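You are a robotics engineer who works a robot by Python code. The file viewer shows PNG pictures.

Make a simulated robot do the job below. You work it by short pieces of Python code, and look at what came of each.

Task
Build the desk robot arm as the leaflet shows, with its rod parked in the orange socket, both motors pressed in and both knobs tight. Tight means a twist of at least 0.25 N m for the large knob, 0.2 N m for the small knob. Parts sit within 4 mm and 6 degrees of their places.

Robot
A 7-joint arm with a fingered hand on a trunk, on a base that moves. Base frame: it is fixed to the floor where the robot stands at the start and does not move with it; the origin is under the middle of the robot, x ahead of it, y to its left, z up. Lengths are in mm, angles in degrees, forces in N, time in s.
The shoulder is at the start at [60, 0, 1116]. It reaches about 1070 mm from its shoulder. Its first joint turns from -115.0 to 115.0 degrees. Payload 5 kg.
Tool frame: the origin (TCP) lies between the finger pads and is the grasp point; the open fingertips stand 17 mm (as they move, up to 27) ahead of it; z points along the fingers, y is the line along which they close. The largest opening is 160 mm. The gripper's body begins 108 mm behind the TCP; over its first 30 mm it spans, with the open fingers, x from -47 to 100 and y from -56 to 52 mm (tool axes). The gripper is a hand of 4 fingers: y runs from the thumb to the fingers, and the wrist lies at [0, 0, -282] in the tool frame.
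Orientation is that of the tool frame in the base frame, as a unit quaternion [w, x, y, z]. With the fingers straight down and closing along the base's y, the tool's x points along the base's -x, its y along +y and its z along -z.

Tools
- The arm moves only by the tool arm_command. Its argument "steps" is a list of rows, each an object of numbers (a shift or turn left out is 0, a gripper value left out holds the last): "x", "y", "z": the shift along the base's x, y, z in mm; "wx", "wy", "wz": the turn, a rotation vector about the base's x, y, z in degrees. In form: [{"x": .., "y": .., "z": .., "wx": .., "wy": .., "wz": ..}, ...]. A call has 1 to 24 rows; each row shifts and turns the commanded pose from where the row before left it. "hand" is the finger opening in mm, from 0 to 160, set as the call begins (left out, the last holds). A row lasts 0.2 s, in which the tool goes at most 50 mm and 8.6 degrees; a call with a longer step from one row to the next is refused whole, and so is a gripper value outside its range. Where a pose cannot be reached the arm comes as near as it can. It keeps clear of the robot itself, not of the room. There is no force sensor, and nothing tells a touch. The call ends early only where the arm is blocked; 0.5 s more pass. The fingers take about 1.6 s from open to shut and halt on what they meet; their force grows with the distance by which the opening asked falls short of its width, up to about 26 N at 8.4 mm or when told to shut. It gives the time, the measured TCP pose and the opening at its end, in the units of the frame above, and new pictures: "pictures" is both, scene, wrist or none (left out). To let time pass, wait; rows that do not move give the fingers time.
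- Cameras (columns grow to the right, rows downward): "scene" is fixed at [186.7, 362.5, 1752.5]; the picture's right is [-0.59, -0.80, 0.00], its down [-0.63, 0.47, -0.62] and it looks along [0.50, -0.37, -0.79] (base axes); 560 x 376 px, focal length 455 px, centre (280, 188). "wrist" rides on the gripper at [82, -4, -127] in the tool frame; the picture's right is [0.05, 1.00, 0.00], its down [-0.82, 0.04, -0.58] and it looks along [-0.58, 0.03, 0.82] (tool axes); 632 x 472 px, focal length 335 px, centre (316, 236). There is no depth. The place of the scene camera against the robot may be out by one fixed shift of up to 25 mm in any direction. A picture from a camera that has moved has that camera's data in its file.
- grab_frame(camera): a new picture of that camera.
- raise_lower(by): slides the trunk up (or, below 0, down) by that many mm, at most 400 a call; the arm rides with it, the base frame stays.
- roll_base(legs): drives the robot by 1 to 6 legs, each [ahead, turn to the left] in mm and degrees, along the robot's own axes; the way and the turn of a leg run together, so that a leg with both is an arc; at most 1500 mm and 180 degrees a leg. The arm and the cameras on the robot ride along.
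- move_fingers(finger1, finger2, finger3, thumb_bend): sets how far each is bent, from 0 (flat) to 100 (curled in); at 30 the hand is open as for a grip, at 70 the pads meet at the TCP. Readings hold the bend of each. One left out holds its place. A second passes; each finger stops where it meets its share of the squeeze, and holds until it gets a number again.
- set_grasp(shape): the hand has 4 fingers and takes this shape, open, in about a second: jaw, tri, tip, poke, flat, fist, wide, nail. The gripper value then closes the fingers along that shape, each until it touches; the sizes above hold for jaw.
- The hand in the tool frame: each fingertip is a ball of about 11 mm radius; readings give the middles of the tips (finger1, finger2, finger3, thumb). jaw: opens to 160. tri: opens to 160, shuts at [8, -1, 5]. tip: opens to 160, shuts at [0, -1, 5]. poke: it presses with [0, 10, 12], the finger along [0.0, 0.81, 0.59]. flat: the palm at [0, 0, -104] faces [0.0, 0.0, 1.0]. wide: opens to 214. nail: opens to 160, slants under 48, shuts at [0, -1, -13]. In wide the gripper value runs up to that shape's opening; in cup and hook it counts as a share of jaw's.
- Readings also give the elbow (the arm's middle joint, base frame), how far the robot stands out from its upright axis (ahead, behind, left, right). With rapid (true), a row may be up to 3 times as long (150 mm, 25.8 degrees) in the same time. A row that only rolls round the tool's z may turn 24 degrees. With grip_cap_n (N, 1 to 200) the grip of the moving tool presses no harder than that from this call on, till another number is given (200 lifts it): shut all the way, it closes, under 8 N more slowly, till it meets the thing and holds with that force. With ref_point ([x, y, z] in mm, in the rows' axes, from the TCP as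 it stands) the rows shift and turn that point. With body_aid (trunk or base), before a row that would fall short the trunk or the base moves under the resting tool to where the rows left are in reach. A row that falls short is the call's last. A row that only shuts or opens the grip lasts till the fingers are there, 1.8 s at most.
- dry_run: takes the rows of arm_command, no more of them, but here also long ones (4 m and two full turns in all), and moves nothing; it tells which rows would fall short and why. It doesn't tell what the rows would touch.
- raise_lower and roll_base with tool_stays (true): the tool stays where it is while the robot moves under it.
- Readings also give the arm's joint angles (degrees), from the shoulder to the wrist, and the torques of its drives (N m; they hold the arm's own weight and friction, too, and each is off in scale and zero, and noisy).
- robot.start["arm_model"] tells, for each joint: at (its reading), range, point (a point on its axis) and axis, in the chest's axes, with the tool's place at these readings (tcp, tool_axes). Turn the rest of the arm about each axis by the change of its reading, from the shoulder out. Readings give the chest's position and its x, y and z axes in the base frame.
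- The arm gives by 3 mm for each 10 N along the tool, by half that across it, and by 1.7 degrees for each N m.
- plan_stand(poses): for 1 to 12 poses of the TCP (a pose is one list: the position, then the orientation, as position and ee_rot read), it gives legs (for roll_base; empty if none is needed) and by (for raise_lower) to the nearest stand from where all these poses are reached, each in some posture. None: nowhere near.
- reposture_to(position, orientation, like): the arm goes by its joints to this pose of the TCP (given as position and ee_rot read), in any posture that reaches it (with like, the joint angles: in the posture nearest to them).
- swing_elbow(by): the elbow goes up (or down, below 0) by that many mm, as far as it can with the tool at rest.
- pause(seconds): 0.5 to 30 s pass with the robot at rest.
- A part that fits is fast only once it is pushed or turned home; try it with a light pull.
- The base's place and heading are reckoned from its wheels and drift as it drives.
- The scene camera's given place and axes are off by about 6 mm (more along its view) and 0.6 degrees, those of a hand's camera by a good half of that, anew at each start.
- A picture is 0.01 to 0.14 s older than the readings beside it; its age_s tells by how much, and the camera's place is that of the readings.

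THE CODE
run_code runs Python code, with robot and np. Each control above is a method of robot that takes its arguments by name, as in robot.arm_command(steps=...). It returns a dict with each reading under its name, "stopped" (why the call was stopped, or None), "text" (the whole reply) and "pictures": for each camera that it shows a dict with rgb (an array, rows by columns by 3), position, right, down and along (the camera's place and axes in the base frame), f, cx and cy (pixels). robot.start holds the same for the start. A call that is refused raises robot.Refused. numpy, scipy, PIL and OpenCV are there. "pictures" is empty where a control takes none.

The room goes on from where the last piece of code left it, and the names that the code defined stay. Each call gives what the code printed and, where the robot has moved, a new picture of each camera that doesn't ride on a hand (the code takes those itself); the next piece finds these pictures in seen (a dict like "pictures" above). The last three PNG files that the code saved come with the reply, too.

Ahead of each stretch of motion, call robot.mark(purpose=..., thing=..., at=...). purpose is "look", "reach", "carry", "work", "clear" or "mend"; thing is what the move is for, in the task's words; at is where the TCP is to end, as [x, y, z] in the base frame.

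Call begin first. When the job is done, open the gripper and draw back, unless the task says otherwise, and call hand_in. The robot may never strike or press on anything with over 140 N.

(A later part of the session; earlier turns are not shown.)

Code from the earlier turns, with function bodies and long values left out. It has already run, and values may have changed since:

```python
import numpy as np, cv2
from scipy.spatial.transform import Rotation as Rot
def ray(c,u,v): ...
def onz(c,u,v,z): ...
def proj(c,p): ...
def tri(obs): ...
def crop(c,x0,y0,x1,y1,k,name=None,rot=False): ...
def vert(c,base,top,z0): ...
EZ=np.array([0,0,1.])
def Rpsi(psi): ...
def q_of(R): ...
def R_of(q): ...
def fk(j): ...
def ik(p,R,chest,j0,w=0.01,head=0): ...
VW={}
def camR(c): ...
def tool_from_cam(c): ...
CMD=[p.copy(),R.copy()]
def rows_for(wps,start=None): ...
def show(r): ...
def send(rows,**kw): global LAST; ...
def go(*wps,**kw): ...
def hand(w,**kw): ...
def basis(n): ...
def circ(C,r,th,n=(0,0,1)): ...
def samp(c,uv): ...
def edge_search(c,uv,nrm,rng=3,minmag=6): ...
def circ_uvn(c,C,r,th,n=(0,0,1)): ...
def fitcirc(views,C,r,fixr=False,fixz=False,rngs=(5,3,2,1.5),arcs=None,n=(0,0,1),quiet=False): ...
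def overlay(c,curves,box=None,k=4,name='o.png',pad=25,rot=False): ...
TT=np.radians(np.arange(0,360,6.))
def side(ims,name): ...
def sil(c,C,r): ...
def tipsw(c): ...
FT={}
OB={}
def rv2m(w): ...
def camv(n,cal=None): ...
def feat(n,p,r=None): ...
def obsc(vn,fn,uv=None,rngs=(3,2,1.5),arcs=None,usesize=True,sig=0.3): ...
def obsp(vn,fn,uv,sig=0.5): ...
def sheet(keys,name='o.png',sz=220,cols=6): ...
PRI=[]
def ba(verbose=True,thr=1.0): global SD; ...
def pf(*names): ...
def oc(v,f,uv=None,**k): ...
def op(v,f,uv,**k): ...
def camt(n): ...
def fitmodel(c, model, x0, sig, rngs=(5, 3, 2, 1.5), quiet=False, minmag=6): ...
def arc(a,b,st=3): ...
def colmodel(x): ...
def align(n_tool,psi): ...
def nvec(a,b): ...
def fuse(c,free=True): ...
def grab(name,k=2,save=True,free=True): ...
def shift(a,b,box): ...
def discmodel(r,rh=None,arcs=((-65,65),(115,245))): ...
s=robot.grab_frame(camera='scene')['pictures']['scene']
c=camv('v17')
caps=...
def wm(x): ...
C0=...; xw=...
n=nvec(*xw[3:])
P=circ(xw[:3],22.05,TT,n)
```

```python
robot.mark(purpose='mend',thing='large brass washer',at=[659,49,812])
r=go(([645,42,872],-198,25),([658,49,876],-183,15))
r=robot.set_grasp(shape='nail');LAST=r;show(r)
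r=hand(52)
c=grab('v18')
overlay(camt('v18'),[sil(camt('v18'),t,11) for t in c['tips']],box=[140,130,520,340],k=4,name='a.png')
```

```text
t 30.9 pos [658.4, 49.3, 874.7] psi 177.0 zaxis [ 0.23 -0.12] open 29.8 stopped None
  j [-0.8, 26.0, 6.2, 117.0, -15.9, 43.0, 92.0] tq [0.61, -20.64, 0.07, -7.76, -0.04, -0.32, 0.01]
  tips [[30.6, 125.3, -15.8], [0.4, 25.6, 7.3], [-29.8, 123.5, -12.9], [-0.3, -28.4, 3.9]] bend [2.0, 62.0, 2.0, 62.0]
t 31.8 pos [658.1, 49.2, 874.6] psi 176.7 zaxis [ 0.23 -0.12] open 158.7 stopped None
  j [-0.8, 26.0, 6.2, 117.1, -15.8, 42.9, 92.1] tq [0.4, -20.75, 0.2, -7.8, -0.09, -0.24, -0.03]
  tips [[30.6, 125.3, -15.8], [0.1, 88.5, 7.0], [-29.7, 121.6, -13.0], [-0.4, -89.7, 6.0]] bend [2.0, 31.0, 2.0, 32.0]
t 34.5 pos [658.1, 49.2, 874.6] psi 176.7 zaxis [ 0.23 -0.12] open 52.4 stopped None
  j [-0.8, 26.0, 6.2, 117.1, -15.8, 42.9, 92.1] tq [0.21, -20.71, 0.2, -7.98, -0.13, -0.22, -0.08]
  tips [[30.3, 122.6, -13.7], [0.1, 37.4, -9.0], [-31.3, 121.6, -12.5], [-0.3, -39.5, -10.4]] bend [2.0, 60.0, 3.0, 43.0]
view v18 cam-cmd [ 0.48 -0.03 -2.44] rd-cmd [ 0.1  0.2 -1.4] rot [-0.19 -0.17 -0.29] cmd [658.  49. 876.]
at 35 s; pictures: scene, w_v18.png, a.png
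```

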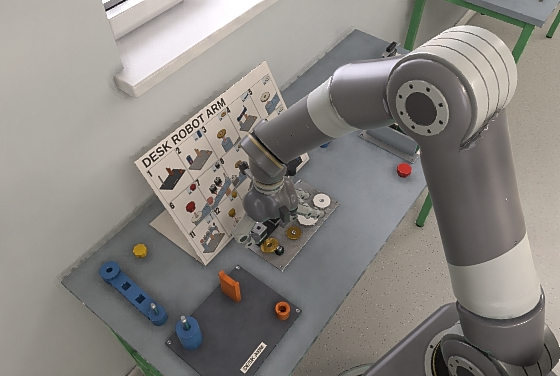

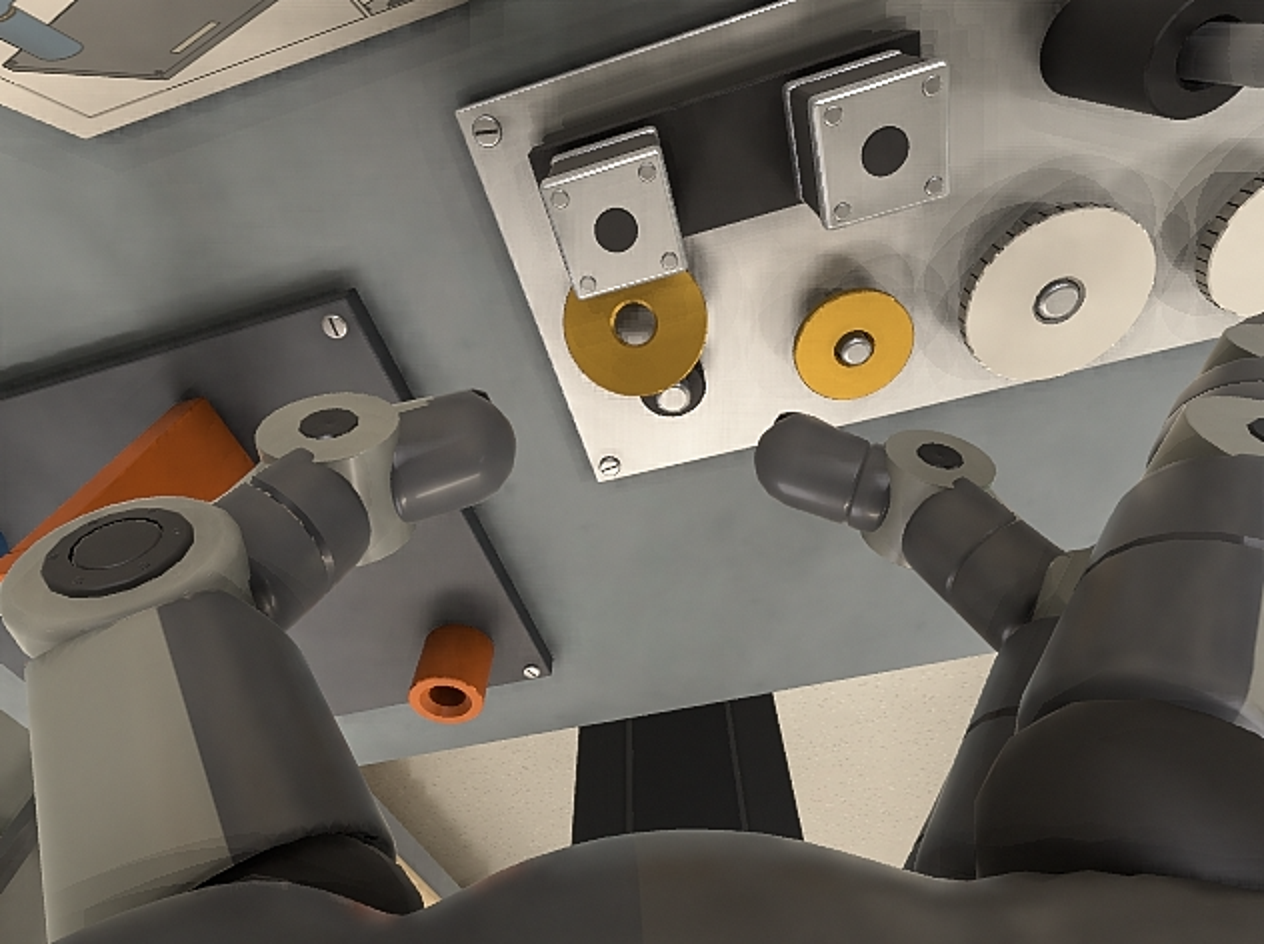

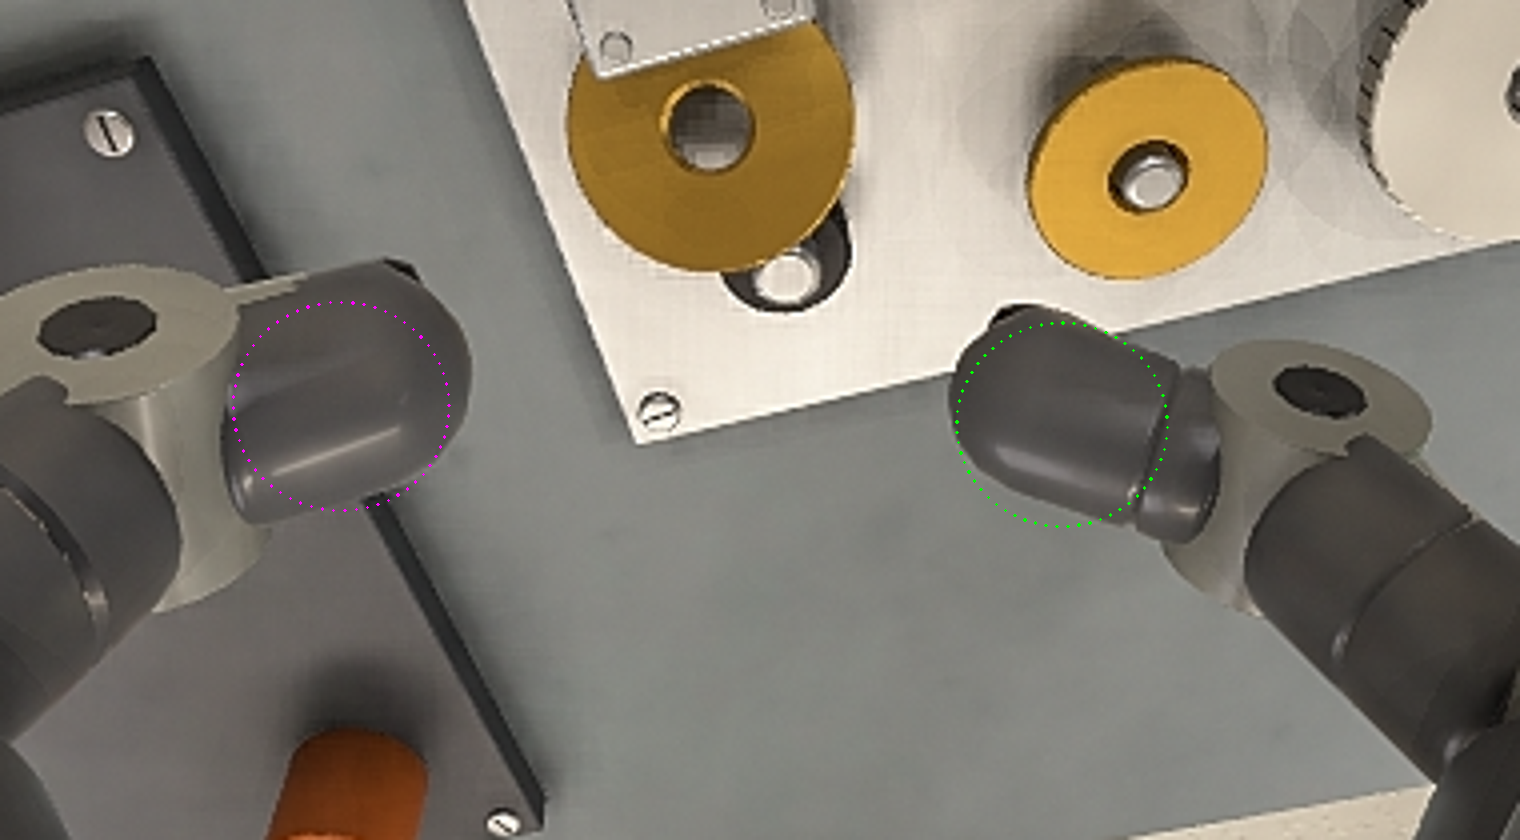

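```python
new=[]
for f in ('bS','wL'): oc('v18',f,rngs=(3,1.5,1))
for f in ('m1','m2','t3','t4','p3'): oc('v18',f,usesize=False,rngs=(3,1.5,1))
oc('v18','sock',rngs=(2,1));ba(False)
TH=np.arctan2(*(FT['p3'][:2]-FT['p2'][:2]+FT['p1'][:2]-FT['p4'][:2])[::-1]);print('plate dir',np.degrees(TH),'tray dir',np.degrees(np.arctan2(*(FT['bL'][:2]-FT['wS'][:2])[::-1]))-90)
TH=np.radians(15.5);E1=np.array([np.cos(TH),np.sin(TH),0]);E2=np.array([-np.sin(TH),np.cos(TH),0])
def D(p): p=np.array(p,float);return np.array([p[:3]@E1,p[:3]@E2,p[2]])
def Wd(a,b,z): return a*E1+b*E2+z*EZ
def onx(c,u,v,x):
    o,d=ray(c,u,v);return o+d*(x-o[0])/d[0]
for v,pts in {'v1':[(195,409,15),(177,534,17)],'v3':[(351,416,15),(155,535,17)],'v13':[(385,417,15),(181,525,17),(905,434,12),(1050,568,13)],'v17':[(456,417,15),(248,515,17),(843,427,12),(994,552,13)],'v18':[(329,423,15),(118,550,17),(940,455,12)],'v12':[(1060,454,12)]}.items():
    print(v,VW[v]['tips'][[1,3],1],[onx(camt(v),u/2,w/2,x)[1:] for u,w,x in pts])
c=camv('v18')
for n in ('bS','wL','wS','bL','m1','m2','sock','boltT','p3','t3','t4'): print(n,D(FT[n]))
print('washer',D(xw[:3]))
print('holder',[D(tri([(camv('v18'),a[0]/2,a[1]/2),(camv(v),b[0]/2,b[1]/2)])[0]) for a,v,b in [((531,151),'v4',(687,748))]],[D(onz(c,u/2,v/2,809)) for u,v in [(531,151),(683,236),(800,208)]])
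print('holder v3',[D(onz(camv('v3'),u/2,v/2,z)) for u,v,z in [(486,591,801),(677,642,801),(677,656,809)]])
print('tray',[D(onz(c,u/2,v/2,800.9)) for u,v in [(457,111),(599,482)]],'plate',[D(onz(c,u/2,v/2,807)) for u,v in [(347,292),(543,677)]],'leaflet',[D(onz(c,u/2,v/2,796)) for u,v in [(88,138),(468,0)]])
print('post base',[D(onz(camv(v),u/2,w/2,807)) for v,u,w in [('v18',188,397),('v18',205,401),('v12',327,437),('v12',413,503),('v11',758,607)]])
feat('rodH',[735,-66,838],11)
print('rod holder',D(tri([(camv('v2'),650/2,594/2),(camv('v3'),358/2,657/2),(camv('v7'),270+641/8,260+920/8)])[0]),'rod top',D(tri([(camv('v2'),650/2,747/2),(camv('S'),220+576/8,140+225/8)])[0]))
def wm2(x):
    n=nvec(x[3],x[4]);return [[circ(x[:3],22.05,arc(42,100,2),n),circ(x[:3],22.05,arc(-185,-18),n)],[circ(x[:3],22.05,arc(65,290),n)]]
xw=fitmodel([camv('v17'),c],wm2,xw,np.array([9,9,9,30,30]),rngs=(2,1.5,1));print(D(xw[:3]))
```

```text
plate dir 15.446704436182179 tray dir 15.5241784341015
v1 [ 90.4 -92.3] [array([-84.13, -17.53]), array([-66.7 , -54.82])]
v3 [ 50.1 -51.8] [array([-55.15, -17.73]), array([-69.53, -55.19])]
v13 [ 39.3 -41.1] [array([-48.84, -17.58]), array([-67.19, -52.86]), array([ 54.26, -10.9 ]), array([ 63.15, -51.1 ])]
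v17 [ 17.4 -25.1] [array([-35.72, -16.51]), array([-58.98, -50.1 ]), array([41.85, -9.14]), array([ 55.76, -47.8 ])]
v18 [ 37.4 -39.5] [array([-58.24, -20.53]), array([-72.62, -58.49]), array([ 58.69, -18.32])]
v12 [ 90.1 -91.3] [array([ 83.97, -16.15])]
bS [ 624.14 -192.02  813.81]
wL [ 624.18 -250.13  815.92]
wS [ 624.2  -312.26  815.85]
bL [ 624.12 -135.01  813.89]
m1 [ 686.23 -135.15  846.46]
m2 [ 686.28 -195.11  846.38]
sock [524.28 -15.   834.05]
boltT [639.47 144.57 921.52]
p3 [672.4  -40.15 807.92]
t3 [ 595.34 -104.93  801.49]
t4 [ 709.65 -105.12  801.53]
washer [ 648.82 -128.6   810.24]
holder [array([ 698.17, -107.54,  792.43])] [array([ 702.39, -115.97,  809.  ]), array([ 669.96, -149.53,  809.  ]), array([ 668.48, -182.48,  809.  ])]
holder v3 [array([ 671.79, -215.14,  801.  ]), array([ 671.  , -114.34,  801.  ]), array([ 672.29, -114.28,  809.  ])]
tray [array([715.9, -99.1, 800.9]), array([588.84, -98.89, 800.9 ])] plate [array([680.95, -49.  , 807.  ]), array([495.67, -43.27, 807.  ])] leaflet [array([737.44,   3.3 , 796.  ]), array([ 737.72, -110.86,  796.  ])]
post base [array([663.46,  19.15, 807.  ]), array([660.63,  14.73, 807.  ]), array([660.85,  13.51, 807.  ]), array([617.75,  14.63, 807.  ]), array([661.76,  24.13, 807.  ])]
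rod holder [ 686.01 -260.21  843.24] rod top [ 684.99 -262.64  945.01]
fit [660.45  48.91 812.11  16.74   9.58] med 0.17 n 155
[ 649.5  -129.37  812.11]
at 35 s; pictures: none, as the robot has not moved
```

```python
ZT=796.0
def sd_cyl(P,c,r,z0,z1):
    a=np.linalg.norm(P[:,:2]-np.array(c[:2]),axis=1)-r;b=np.maximum(z0-P[:,2],P[:,2]-z1)
    return np.minimum(np.maximum(a,b),0)+np.hypot(np.maximum(a,0),np.maximum(b,0))
def sd_box(P,lo,hi):
    q=np.maximum(np.array(lo)-P,P-np.array(hi));return np.minimum(q.max(1),0)+np.linalg.norm(np.maximum(q,0),axis=1)
def sd_leaf(P):
    s,c_=np.sin(np.radians(29.7)),np.cos(np.radians(29.7));a=P[:,0]-737.5;h=P[:,2]-ZT
    Q=np.stack([a*s+h*c_,P[:,1],a*c_-h*s],1);return sd_box(Q,(0,-425,0),(302,4,60))
OBS=dict(desk=lambda P:P[:,2]-ZT,tray=lambda P:sd_box(P,(589,-345,790),(716,-99,800.9)),holder=lambda P:sd_box(P,(671,-215,790),(702,-115,809)),
 m1=lambda P:sd_box(P,(671,-150.3,790),(701.4,-120,846.5)),m2=lambda P:sd_box(P,(671,-210.3,790),(701.4,-180,846.5)),
 bS=lambda P:sd_cyl(P,(624.1,-192),18,810.8,813.9),wL=lambda P:sd_cyl(P,(624.2,-250.1),26,810.8,816),wS=lambda P:sd_cyl(P,(624.2,-312.2),22,810.8,816),
 pegs=lambda P:np.min([np.minimum(sd_cyl(P,(624.1,b),10,800,811),sd_cyl(P,(624.1,b),5,800,818)) for b in (-135,-192,-250.1,-312.2)],0),
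 rodH=lambda P:sd_cyl(P,(686,-260.2),11,800,843),rod=lambda P:np.minimum(sd_cyl(P,(686,-260.2),5,800,948),sd_cyl(P,(686,-260.2),10,922,948)),
 plate=lambda P:sd_box(P,(494,-33,790),(681,185,807)),post=lambda P:sd_box(P,(617,13,790),(662,26,888)),sock=lambda P:sd_cyl(P,(524.3,-15),15,800,834),
 col=lambda P:sd_cyl(P,(639.5,144.6),22,800,876),bolt=lambda P:sd_cyl(P,(639.5,144.6),6,800,922),leaf=sd_leaf)
def seg(a,b,ra,rb,n=6): return [(np.array(a)+(np.array(b)-np.array(a))*t,ra+(rb-ra)*t) for t in np.linspace(0,1,n)]
def handmodel(w,shape='tip',idle=True):
    S={};h=w/2+11
    if shape=='nail' and w<60: fz,tz=-9+3-(52-w)*.07,-10.4+3-(52-w)*.05;fa=ta=np.radians(60+(52-w)*.25)
    else: fz,tz=9.3,7.5;fa=np.radians(np.interp(w,[0,28,60,110,160],[60,50,37,13,-12]));ta=np.radians(np.interp(w,[0,28,60,110,160],[40,30,18,0,-18]))
    def fing(x,sg,h,z,a,rr,L2):
        t=np.array([x,sg*h,z]);d=t+26*np.array([0,sg*np.sin(a),-np.cos(a)]);m0=np.array([x,sg*35,-107.])
        v=d-m0;L=np.linalg.norm(v);aa=(62.6**2-L2**2+L*L)/(2*L);hh=np.sqrt(max(62.6**2-aa*aa,0));u=v/L;m=m0+aa*u+hh*sg*np.array([0,u[2],-u[1]])
        nail=t+11*np.array([0,-sg*np.sin(a),np.cos(a)])+10*np.array([0,sg*np.cos(a),np.sin(a)])
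        return seg(t,d,rr[0],rr[1])+seg(d,m,rr[1],rr[2])+seg(m,m0,rr[2],rr[3])+seg(nail+[4,0,-1],nail-[4,0,1],1,1,3)
    S['f2']=fing(0,1,h,fz,fa,(11,12,14,14),41);S['th']=fing(0,-1,h+1,tz,ta,(12.5,15,18,18),40)
    for n,x in (('f1',30),('f3',-30)):
        if shape=='jaw' or (shape=='tri' and n=='f1'): S[n]=fing(x,1,h,fz,fa,(11,12,14,14),41)
        else: S[n]=seg((x,122,-10),(x,35,-107),12,14,12)
    S['palm']=[(np.array([x,y,z]),20) for x in (-30,0,30) for y in (-37,0,37) for z in (-124,-150,-180)]
    S['cam']=[(np.array([x,y,z]),12) for x in (72,90) for y in (-20,-4,12) for z in (-125,-142)]
    return S
def clear(p,R,w,shape='tip',skip=(),thr=12,ret=False):
    out=[]
    for n,sp in handmodel(w,shape).items():
        P=np.array([s[0] for s in sp])@R.T+p;rr=np.array([s[1] for s in sp]);Q=np.stack([P@E1,P@E2,P[:,2]],1)
        for o,f in OBS.items():
            if o in skip: continue
            d=(f(Q)-rr).min()
            if d<thr: out.append((round(float(d),1),n,o))
    out.sort()
    if ret: return out
    print(out)
def tilted(nup,psi):
    R=Rpsi(psi);n=np.array(nup)/np.linalg.norm(nup);ax=np.cross([0,0,1],n);s=np.linalg.norm(ax)
    return (Rot.from_rotvec(ax/s*np.arcsin(s)).as_matrix() if s>1e-9 else np.eye(3))@R
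WC=np.array([660.2,49.1,811.5]);WN=nvec(16.7,9.0)
print('ref tip grasp');clear(np.array([637.5,36.5,823.8]),Rpsi(-206),58,thr=8)
for psi in (-175,-183,-190):
    for nn in (WN,nvec(12,9)):
        R=tilted(nn,psi);print(psi,nn);clear(WC,R,52,'nail');
```

```text
ref tip grasp
[(-1.2, 'f2', 'tray'), (1.8, 'th', 'tray'), (3.7, 'f2', 'desk'), (6.7, 'th', 'desk')]
-175 [0.28 0.15 0.95]
[(0.5, 'th', 'tray'), (1.6, 'f1', 'm2'), (2.8, 'f1', 'rodH'), (3.6, 'f1', 'wL'), (3.7, 'th', 'desk'), (5.7, 'f2', 'tray'), (5.9, 'f2', 'bS'), (6.5, 'cam', 'leaf'), (8.8, 'f1', 'rod'), (9.4, 'f2', 'm2'), (10.6, 'f2', 'desk')]
-175 [0.21 0.15 0.97]
[(0.3, 'th', 'tray'), (3.6, 'th', 'desk'), (3.8, 'f1', 'rodH'), (4.1, 'f1', 'm2'), (6.0, 'f2', 'bS'), (6.1, 'f1', 'wL'), (6.2, 'f2', 'tray'), (9.8, 'f1', 'rod'), (11.1, 'f2', 'desk')]
-183 [0.28 0.15 0.95]
[(-1.3, 'th', 'tray'), (2.4, 'th', 'desk'), (4.8, 'f1', 'wL'), (5.5, 'f2', 'bS'), (6.5, 'f1', 'm2'), (7.1, 'f2', 'tray'), (7.2, 'cam', 'leaf'), (9.2, 'f1', 'pegs'), (11.0, 'f2', 'pegs'), (11.4, 'th', 'holder'), (12.0, 'f2', 'desk')]
-183 [0.21 0.15 0.97]
[(-1.5, 'th', 'tray'), (2.7, 'th', 'desk'), (5.5, 'f2', 'bS'), (7.2, 'f1', 'wL'), (7.2, 'f2', 'tray'), (9.6, 'f1', 'm2'), (10.3, 'f1', 'pegs'), (10.7, 'f2', 'pegs'), (11.7, 'th', 'holder')]
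-190 [0.28 0.15 0.95]
[(-3.3, 'th', 'tray'), (1.4, 'th', 'desk'), (6.3, 'f2', 'bS'), (7.4, 'f1', 'pegs'), (8.2, 'f2', 'tray'), (8.5, 'th', 'holder'), (9.3, 'cam', 'leaf'), (9.4, 'f1', 'wL'), (11.3, 'f2', 'pegs')]
-190 [0.21 0.15 0.97]
[(-2.9, 'th', 'tray'), (2.0, 'th', 'desk'), (6.0, 'f2', 'bS'), (8.0, 'f2', 'tray'), (8.6, 'f1', 'pegs'), (8.7, 'th', 'holder'), (10.6, 'f1', 'wL'), (10.9, 'f2', 'pegs')]
at 35 s; pictures: none, as the robot has not moved
```

```python
n=nvec(13,9);R=tilted(n,-180)
for h in (40,25,12): clear(WC+n*h,R,52,'nail',thr=8)
r=go((WC+n*42,R,15),(WC+n*20,R,8))
c=grab('v19')
new=[]
for f in ('bS','wL'): oc('v19',f,rngs=(3,1.5,1))
for f in ('m1','m2','t3','p3'): oc('v19',f,usesize=False,rngs=(3,1.5,1))
sheet(new,name='b.png')
ba();pf('bS','t3');print(camv('v19')['p']-CMD[0])
```

```text
[]
[]
[]
t 36.0 pos [663.5, 51.9, 830.1] psi 179.2 zaxis [-12.69  -8.99] open 51.7 stopped None
  j [-7.0, 39.6, 4.0, 102.9, -28.0, 61.2, 91.9] tq [0.31, -25.27, 0.2, -7.38, -0.19, 0.08, 0.06]
  tips [[30.3, 122.6, -13.7], [0.1, 37.4, -9.0], [-30.1, 119.1, -8.8], [0.4, -38.5, -10.5]] bend [2.0, 60.0, 5.0, 43.0]
view v19 cam-cmd [ 0.14  0.08 -0.9 ] rd-cmd [-1.15 -0.25 -0.66] rot [-0.1  -0.12  0.17] cmd [664.65  52.15 830.76]
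cost 137.4 nobs 127 cam [ 0.07 -1.78 -1.05 -0.3  -0.06  0.11 -0.03  0.  ] +- [0.41 0.44 1.58 0.06 0.06 0.11 0.09 1.  ]
S [15.1   4.73 -1.64  0.02  0.18 -0.74]
  big v11 p3 [ 0.88 -0.52]
  big v19 bS [-1.23  0.3 ]
bS [652.64 -18.38 814.97  17.98] +- [0.28 0.28 1.61 0.07]
t3 [601.72  57.86 802.74   4.  ] +- [ 0.23  0.22  1.62 20.  ]
[-0.05 -0.12 -0.77]
at 36 s; pictures: scene, w_v19.png, b.png
```

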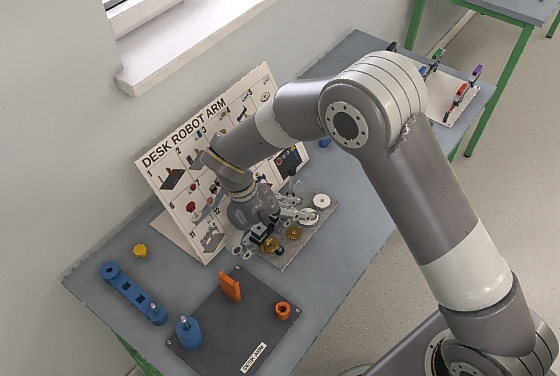

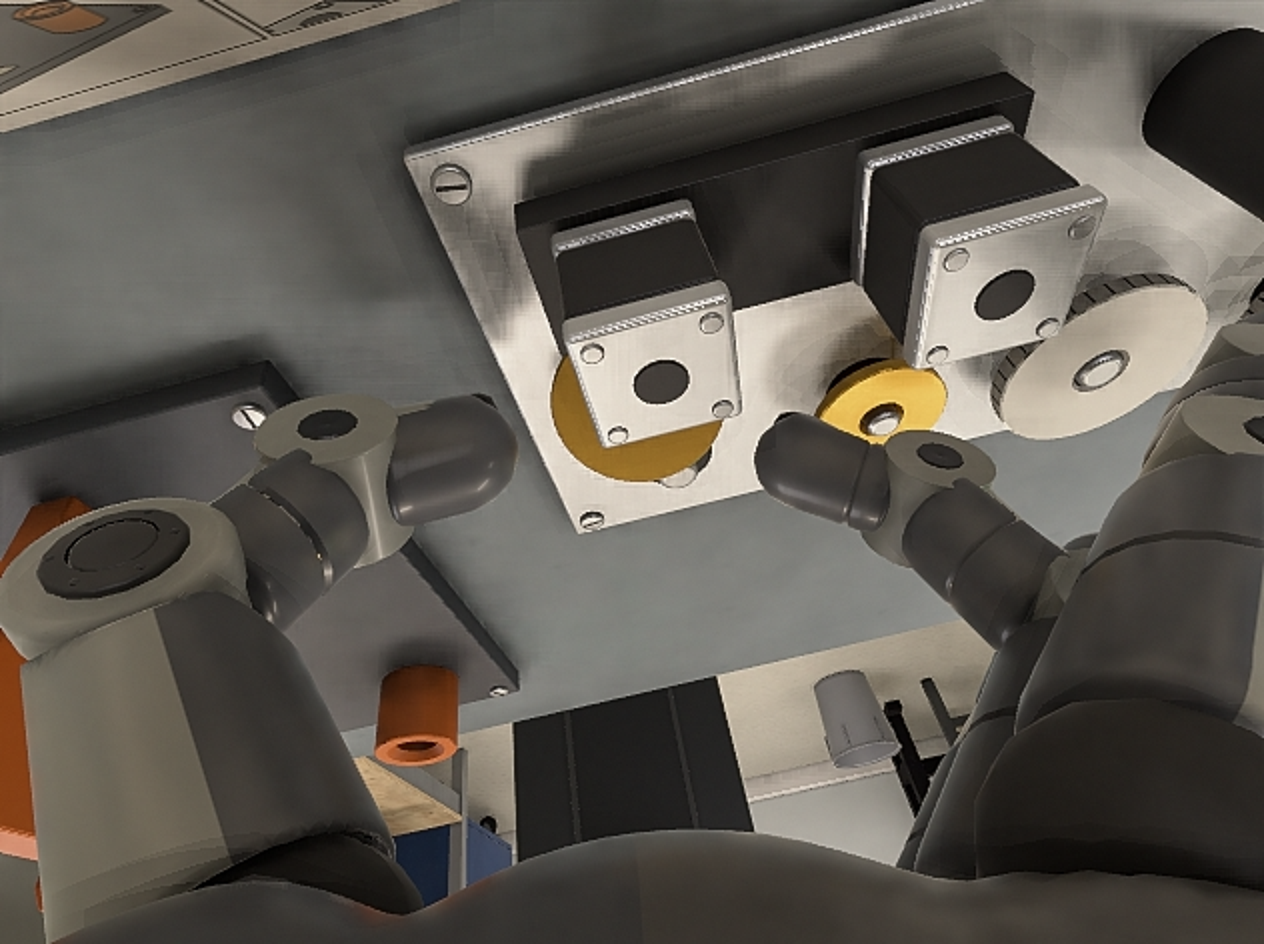

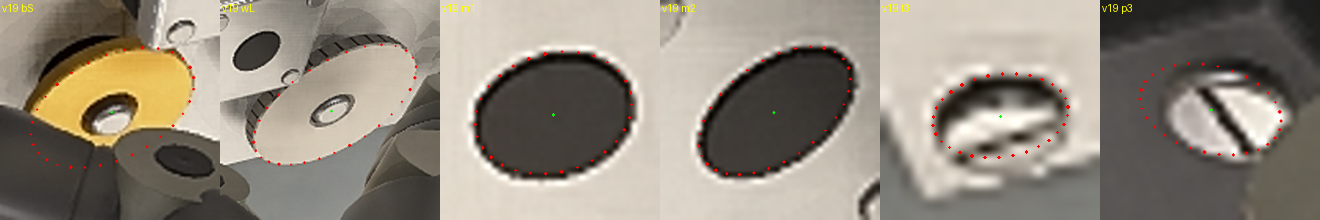

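```python
for k in [('v19','bS'),('v19','p3'),('v11','p3')]: OB.pop(k)
obsc('v19','t4',(226,93),usesize=False,rngs=(2,1));obsp('v19','p2',(498/2,691/2));obsp('v19','p3',(249/2,417/2))
import inspect
_ba=ba
# keep the camera's z offset fixed, so that heights stay comparable
PRI.append(lambda F:np.array([(F['t3'][2]-801.6)/.1]))
ba();pf('bS','t3','boltT','colP');print(camv('v19')['p']-CMD[0])
def wm3(x):
    n=nvec(x[3],x[4]);return [[circ(x[:3],22.05,arc(42,100,2),n),circ(x[:3],22.05,arc(-185,-18),n)],[circ(x[:3],22.05,arc(65,290),n)],[circ(x[:3],22.05,arc(60,240),n)]]
cs=[camv(v) for v in ('v17','v18','v19')]
xw=fitmodel(cs,wm3,xw,np.array([9,9,9,30,30]),rngs=(3,2,1.5,1))
side([overlay(c,m,k=4,name=None) for c,m in zip(cs,wm3(xw))],'o.png')
c=cs[2];print('in tool',c['R'].T@(xw[:3]-c['p']),c['R'].T@nvec(*xw[3:]))
```

```text
cost 101.4 nobs 127 cam [ 0.48 -1.91 -0.07 -0.33 -0.1   0.13 -0.01  0.  ] +- [0.4  0.44 0.46 0.06 0.06 0.11 0.09 1.  ]
S [14.51  5.32 -2.25 -0.    0.16 -0.75]
bS [652.6  -18.46 813.79  18.04] +- [0.29 0.28 0.26 0.07]
t3 [601.7   57.85 801.61   4.  ] +- [ 0.23  0.22  0.1  20.  ]
boltT [577.62 310.4  921.47   4.2 ] +- [ 0.42  0.37  0.48 20.  ]
colP [577.51 310.25 874.92  21.99] +- [0.43 0.49 0.69 0.11]
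[ 0.61  0.18 -0.46]
fit [660.59  48.67 812.33  19.23   9.31] med 0.14 n 204
in tool [-0.53  0.75 18.91] [ 0.11 -0.   -0.99]
at 36 s; pictures: o.png
```

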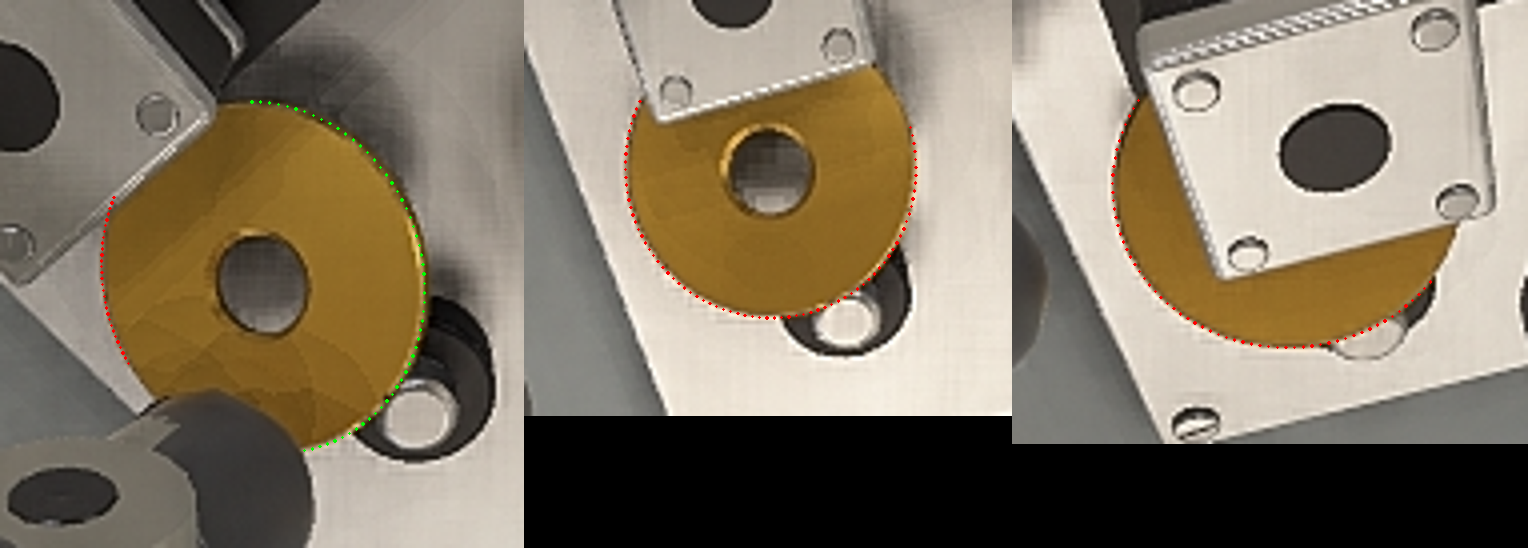

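```python
R=CMD[1];d=R@np.array([-0.7,1.2,0]);zt=R[:,2]
r=go((CMD[0]+d+zt*8,None,8),(CMD[0]+d+zt*18.3,None,3.5))
c=grab('v20',save=False)
r=hand(0,grip_cap_n=5)
c=grab('v21',save=False,free=False)
side([crop(VW['v20'],200,160,450,290,3),crop(c,200,160,450,290,3)],'a.png')
```

```text
t 37.3 pos [660.2, 49.5, 813.5] psi 179.2 zaxis [-12.58  -8.99] open 51.7 stopped None
  j [-6.9, 40.9, 3.7, 103.8, -27.4, 58.6, 92.8] tq [1.07, -23.95, 0.09, -5.99, -0.23, 0.19, 0.01]
  tips [[30.3, 122.6, -13.7], [0.1, 37.4, -9.0], [-29.7, 119.6, -9.8], [0.4, -37.9, -10.5]] bend [2.0, 60.0, 5.0, 43.0]
view v20 cam-cmd [ 0.7   0.31 -0.2 ] rd-cmd [0.28 1.31 0.02] rot [-0.15 -0.17  0.24] cmd [659.92  48.19 813.48]
t 39.0 pos [660.3, 47.8, 813.3] psi 179.2 zaxis [-12.58  -8.99] open 32.7 stopped None
  j [-7.0, 40.9, 3.7, 103.8, -27.5, 58.5, 92.9] tq [-0.27, -25.16, 0.23, -7.35, -0.18, 0.08, 0.02]
  tips [[30.3, 112.8, -5.0], [-0.1, 27.1, -9.8], [-29.5, 112.6, -4.9], [-0.1, -31.7, -13.8]] bend [11.0, 67.0, 12.0, 50.0]
view v21 cam-cmd [ 0.81  0.28 -0.63] rd-cmd [ 0.38 -0.39 -0.18] rot [-0.15 -0.19  0.2 ] cmd [659.92  48.19 813.48]
at 39 s; pictures: scene, a.png
```

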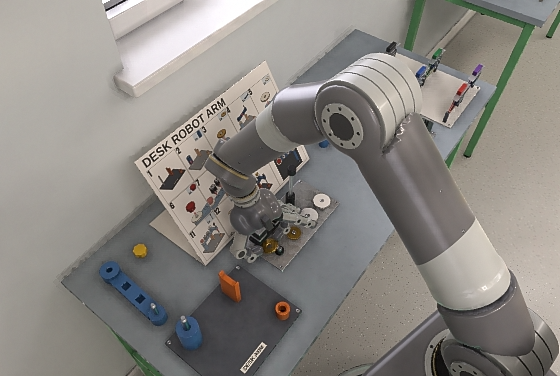

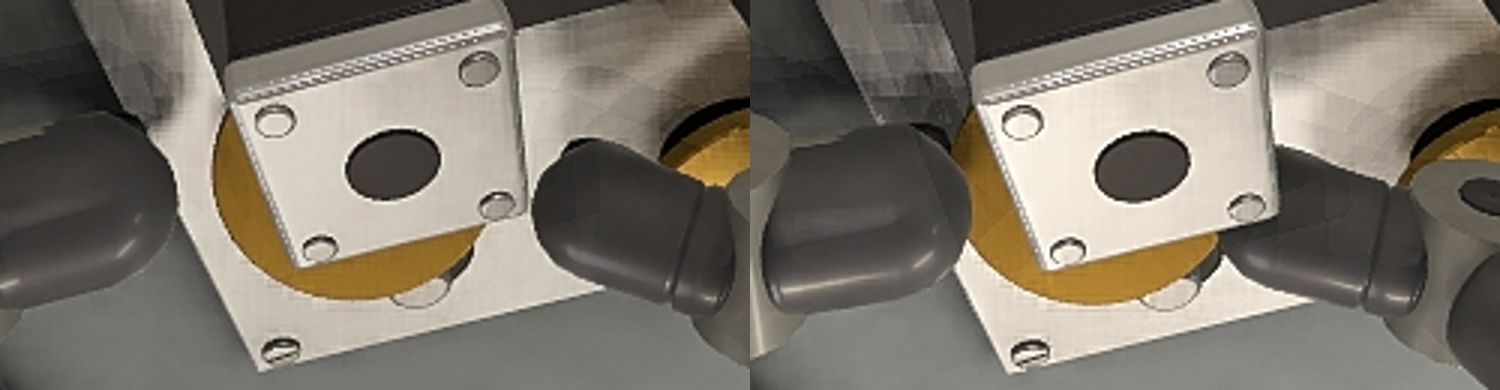

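```python
R=CMD[1];p=CMD[0].copy()
r=go((p+[0,0,4],None,4),(p+[0,0,12]-E1*4,None,8))
c=grab('v22',save=False)
side([crop(VW['v21'],200,160,450,290,3),crop(c,200,160,450,290,3)],'a.png')
```

```text
t 40.5 pos [656.8, 46.7, 824.6] psi 179.2 zaxis [-12.58  -8.99] open 32.7 stopped None
  j [-6.9, 39.2, 3.7, 104.8, -27.4, 59.3, 92.4] tq [0.72, -25.35, -0.07, -7.27, -0.23, 0.16, -0.04]
  tips [[30.6, 106.2, -0.1], [-0.1, 27.1, -9.8], [-29.6, 99.0, 2.2], [-0.1, -31.7, -13.8]] bend [15.0, 67.0, 23.0, 50.0]
view v22 cam-cmd [ 0.67 -0.11 -1.14] rd-cmd [ 0.74 -0.42 -0.88] rot [-0.16 -0.14  0.18] cmd [656.06  47.12 825.48]
at 40 s; pictures: scene, a.png
```

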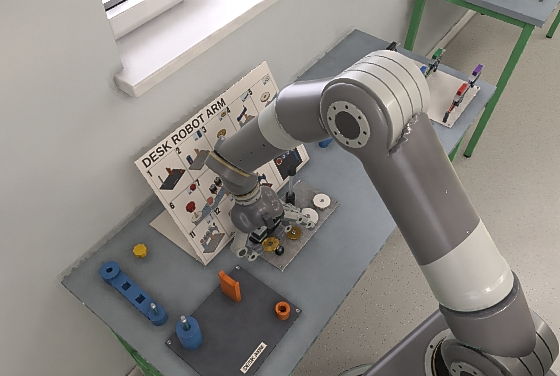

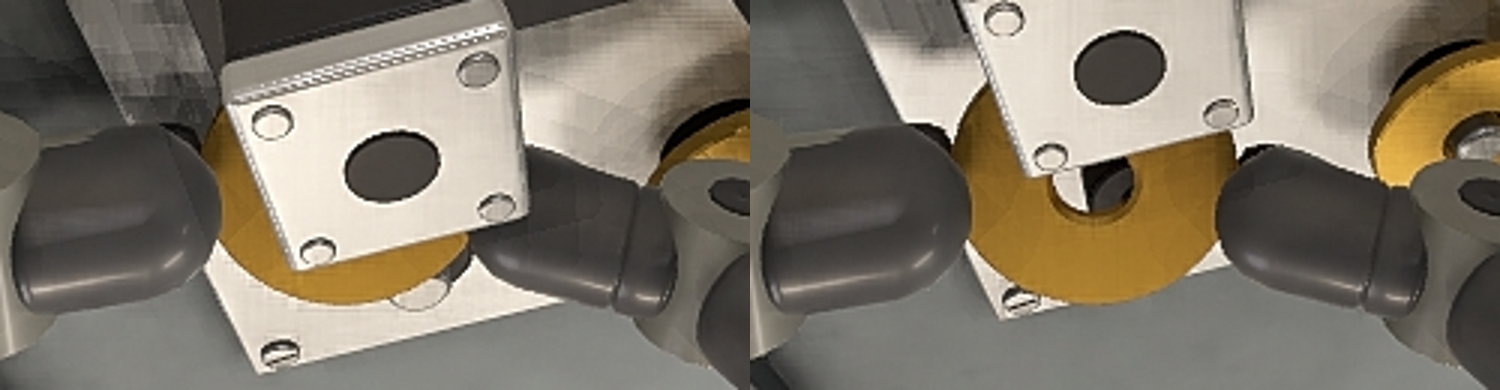

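```python
BOLT=FT['boltT'][:3].copy()
robot.mark(purpose='carry',thing='large brass washer',at=[577.6,310.3,879])
p=CMD[0].copy();R=CMD[1]
Rb=align(nvec(-5,0),-200)
Rm=Rot.from_matrix([R,Rb]).mean([.6,.4]).as_matrix()
r=go((p+[0,0,14]-E1*5,None,14),([638,55,895],Rm,28),([622,110,948],Rb,36),([583,285,955],Rb,40),([577.6,310.3,946],Rb,15))
c=grab('v23')
WAS=discmodel(22.05,7.15)
x=fitmodel(camt('v23'),WAS,[0,-2.5,0.5,-5,0],np.array([5,5,5,9,9]),rngs=(4,2,1.5,1))
overlay(camt('v23'),WAS(x),box=[180,120,470,290],k=4,name='a.png')
```

```text
t 43.9 pos [578.1, 310.2, 944.4] psi 160.2 zaxis [ 4.73 -1.52] open 32.7 stopped None
  j [-34.1, 20.6, 8.0, 112.6, -23.8, 52.3, 144.5] tq [0.6, -20.49, 0.77, -9.27, -0.15, -0.34, -0.05]
  tips [[30.6, 106.2, -0.1], [-0.1, 27.1, -9.8], [-29.6, 99.0, 2.2], [-0.1, -31.7, -13.8]] bend [16.0, 67.0, 23.0, 50.0]
view v23 cam-cmd [-0.97 -0.11 -1.04] rd-cmd [ 0.5 -0.1 -1.6] rot [0.22 0.12 0.08] cmd [577.6 310.3 946. ]
fit [-0.41 -1.69  1.63 -4.51 -0.09] med 0.23 n 136
at 44 s; pictures: scene, w_v23.png, a.png
```

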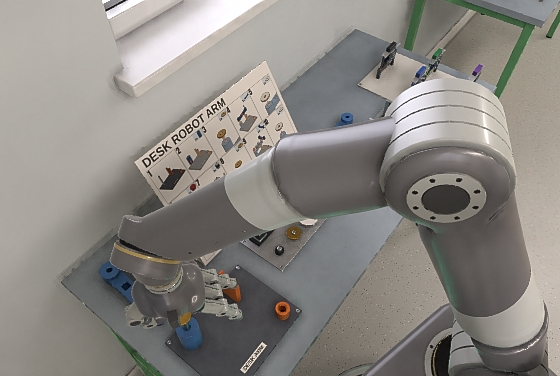

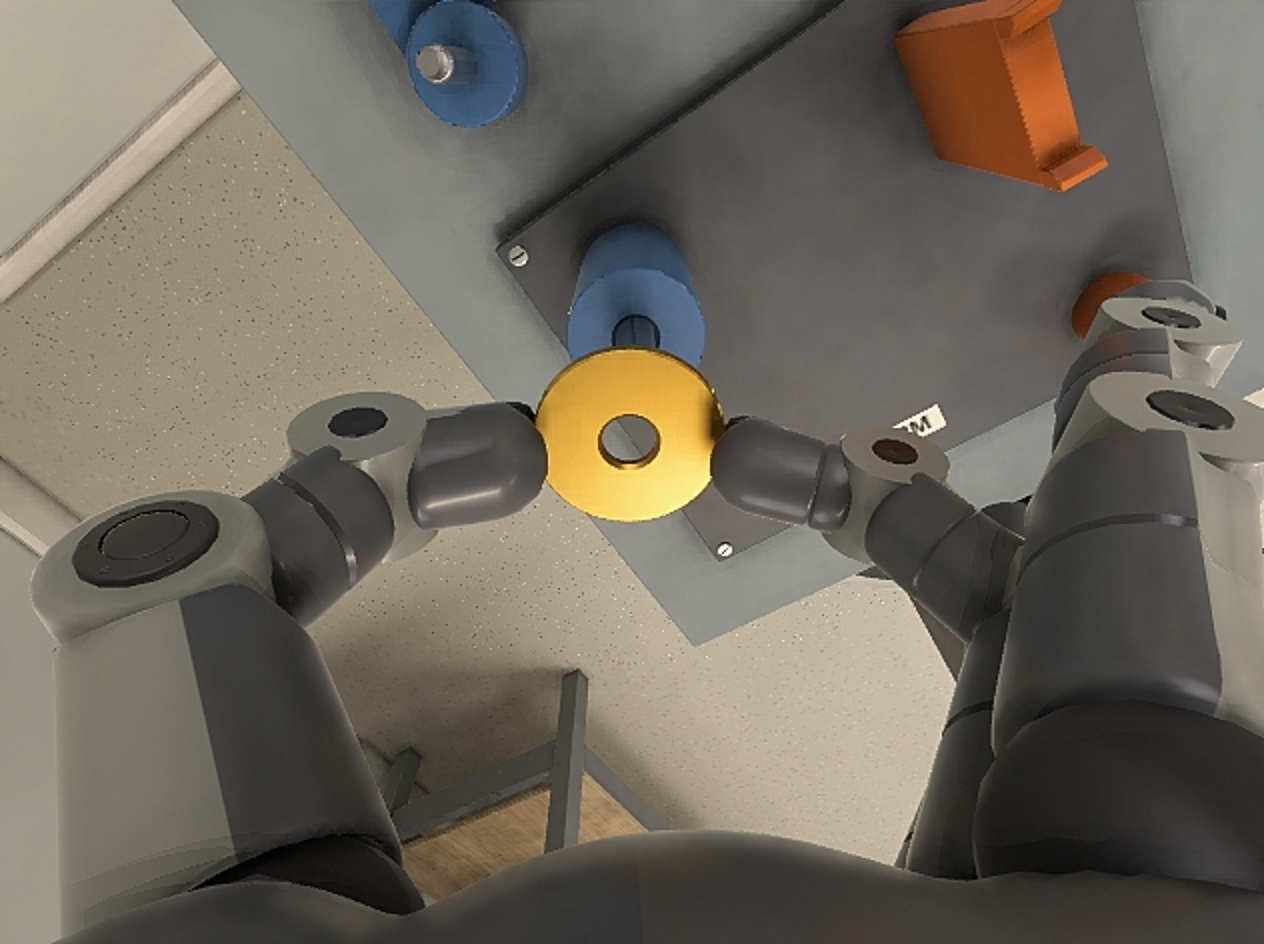

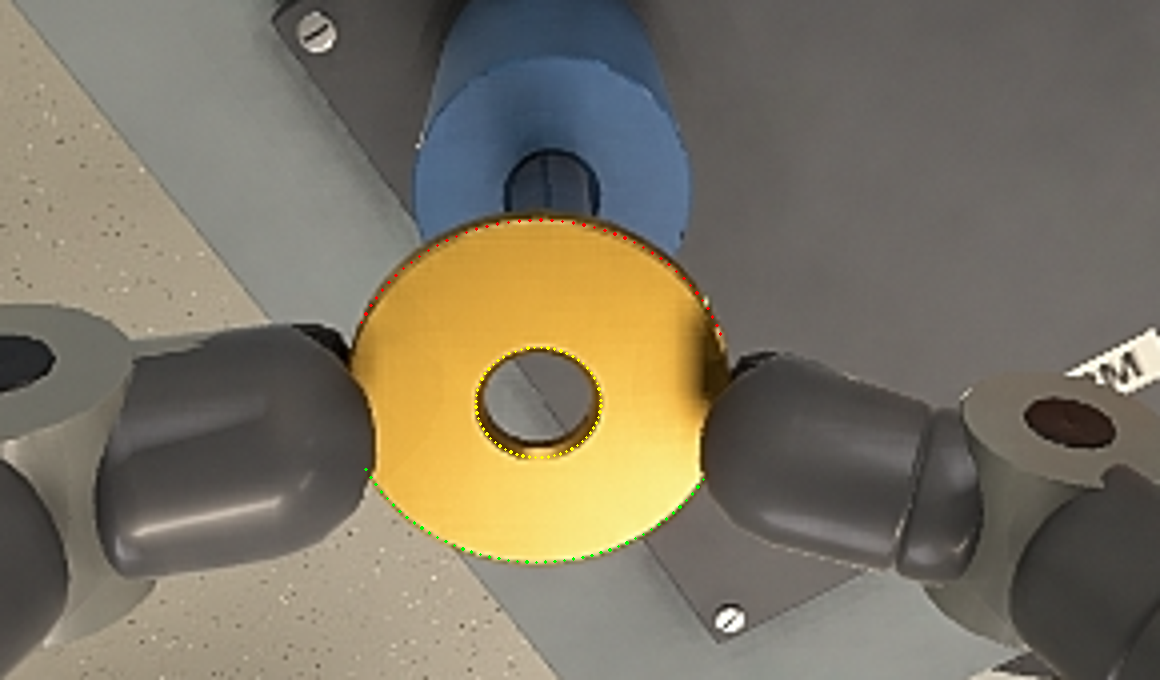

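```python
def locate(v,circles=(),dots=(),pts={},sheetname=None):
    new=[]
    for f in circles:
        if isinstance(f,tuple): obsc(v,f[0],rngs=(3,1.5,1),arcs=f[1]);f=f[0]
        else: obsc(v,f,rngs=(3,1.5,1))
        new.append((v,f))
    for f in dots: obsc(v,f,usesize=False,rngs=(2.5,1.5,1));new.append((v,f))
    for f,uv in pts.items(): obsp(v,f,np.array(uv)/2,.4);new.append((v,f))
    if sheetname: sheet(new,name=sheetname,cols=7,sz=160)
    ba(False);c=camv(v)
    print(v,'res',{f:np.round(proj(c,FT[f][:3])-OB[(v,f)]['uv'],1).tolist() for _,f in new},'tcp-cmd',c['p']-VW[v]['cmd'][0])
    return c
c=locate('v23',[('colP',[(-125,85)]),'hubP'],['p1','p4'],{'pinT':(433,63)},'b.png');pf('boltT','colP')
x=fitmodel(camt('v23'),WAS,x,np.array([5,5,5,9,9]),rngs=(2,1.5,1))
Wc=c['p']+c['R']@(x[:3]+1.5*nvec(*x[3:]));print('washer',Wc,c['R']@nvec(*x[3:]))
d=FT['boltT'][:3]-Wc;d[2]=0;print(d)
p=CMD[0]+d
r=go((p+[0,0,927-Wc[2]],None,8),(p+[0,0,917-Wc[2]],None,3.4))
c=grab('v24',save=False)
x2=fitmodel(camt('v24'),discmodel(22.05),x,np.array([5,5,5,9,9]),rngs=(2,1.5,1))
crop(c,240,150,390,290,7,'a.png')
```

```text
v23 res {'colP': [0.1, -0.0], 'hubP': [0.3, 0.1], 'p1': [0.2, 0.1], 'p4': [-0.1, -0.2], 'pinT': [-2.0, 0.0]} tcp-cmd [-0.33  0.57 -0.63]
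boltT [577.64 309.96 921.27   4.2 ] +- [ 0.32  0.31  0.45 20.  ]
colP [577.49 309.96 875.03  21.88] +- [0.32 0.32 0.48 0.09]
fit [-0.82 -1.71  1.99 -4.49 -0.07] med 0.23 n 137
washer [577.26 312.7  941.82] [ 0.01 -0.   -1.  ]
[ 0.38 -2.75  0.  ]
t 45.4 pos [578.4, 307.9, 921.1] psi 160.2 zaxis [ 5.05 -1.7 ] open 32.7 stopped None
  j [-33.4, 22.8, 8.8, 113.8, -24.8, 48.4, 147.5] tq [0.17, -20.27, 0.43, -9.02, -0.32, -0.16, 0.02]
  tips [[30.6, 106.2, -0.1], [-0.1, 27.1, -9.8], [-29.6, 99.0, 2.2], [-0.1, -31.7, -13.8]] bend [16.0, 67.0, 23.0, 50.0]
view v24 cam-cmd [ 1.21  1.1  -0.56] rd-cmd [ 0.42  0.35 -0.08] rot [ 0.04 -0.37  0.02] cmd [577.98 307.55 921.18]
fit [-2.49 -1.55  4.9  -7.68 -0.62] med 0.15 n 89
at 45 s; pictures: scene, b.png, a.png
```

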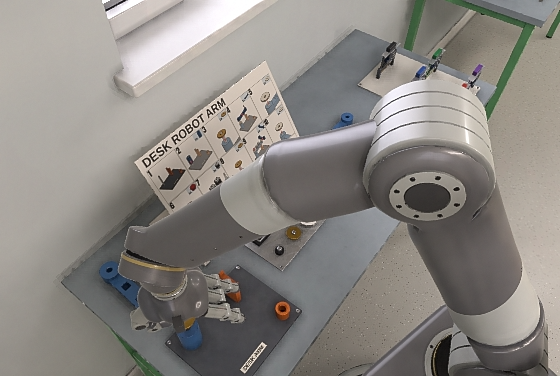

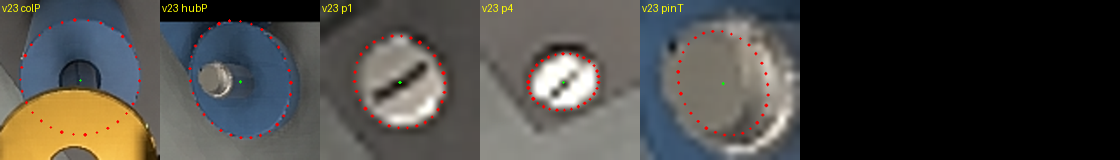

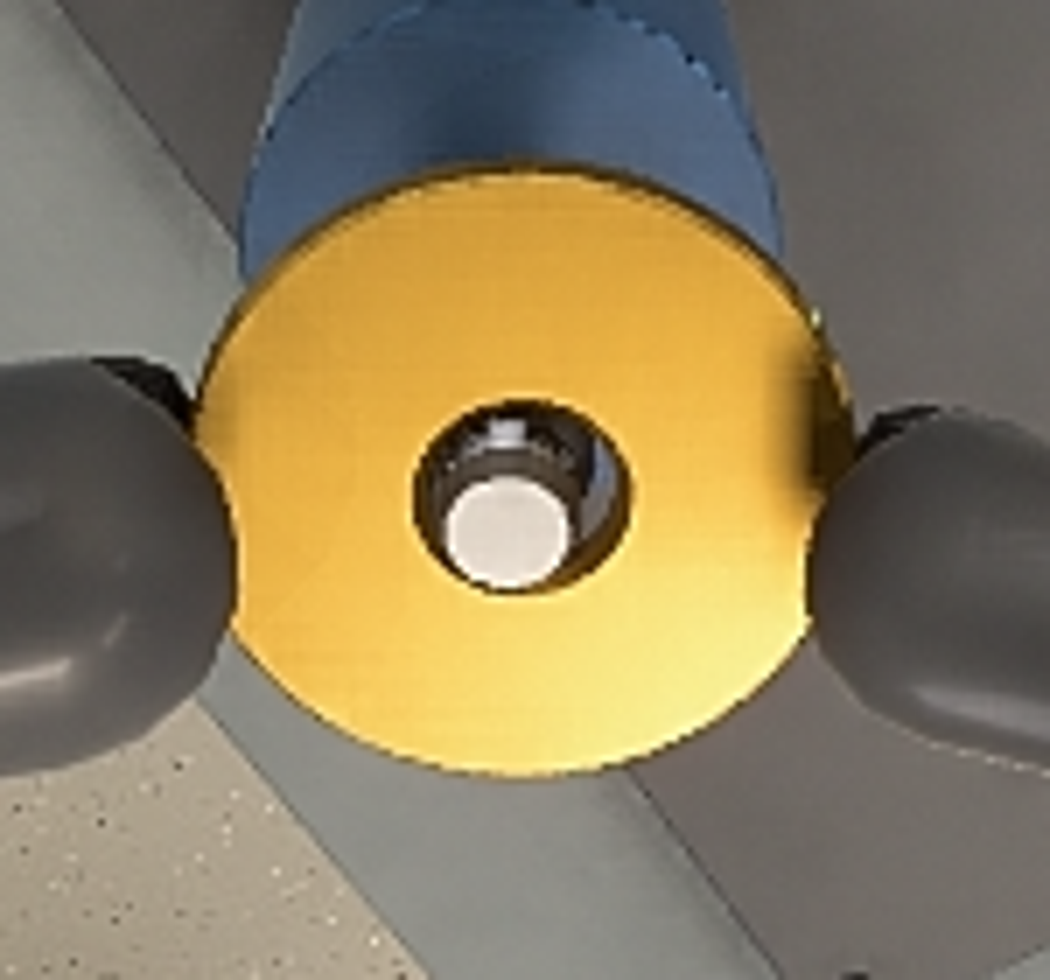

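```python
d=CMD[1]@np.array([-0.6,-1.0,0]);d[2]=0;p=CMD[0]+d
r=go((p+[0,0,-1.5],None,4),(p+[0,0,-12],None,3.5),(p+[0,0,-34],None,7.5),(p+[0,0,-39.5],None,3))
c=grab('v25')
x2=fitmodel(camt('v25'),discmodel(22.05),x,np.array([1,1,1,9,9]),rngs=(3,2,1.5,1))
```

```text
t 47.5 pos [578.6, 309.9, 881.0] psi 160.2 zaxis [ 5.05 -1.7 ] open 32.6 stopped None
  j [-34.5, 26.9, 7.6, 114.7, -24.7, 42.7, 150.7] tq [-0.2, -21.37, 0.23, -8.2, -0.2, -0.3, -0.02]
  tips [[30.6, 106.2, -0.1], [-0.1, 27.1, -9.8], [-29.6, 99.0, 2.2], [0.5, -31.0, -14.6]] bend [16.0, 67.0, 23.0, 50.0]
view v25 cam-cmd [ 1.04  0.28 -0.78] rd-cmd [ 0.84  1.2  -0.68] rot [-0.07 -0.36  0.19] cmd [577.76 308.7  881.68]
fit [-3.57 -1.29  5.68 -8.91  0.1 ] med 0.19 n 81
at 47 s; pictures: scene, w_v25.png
```

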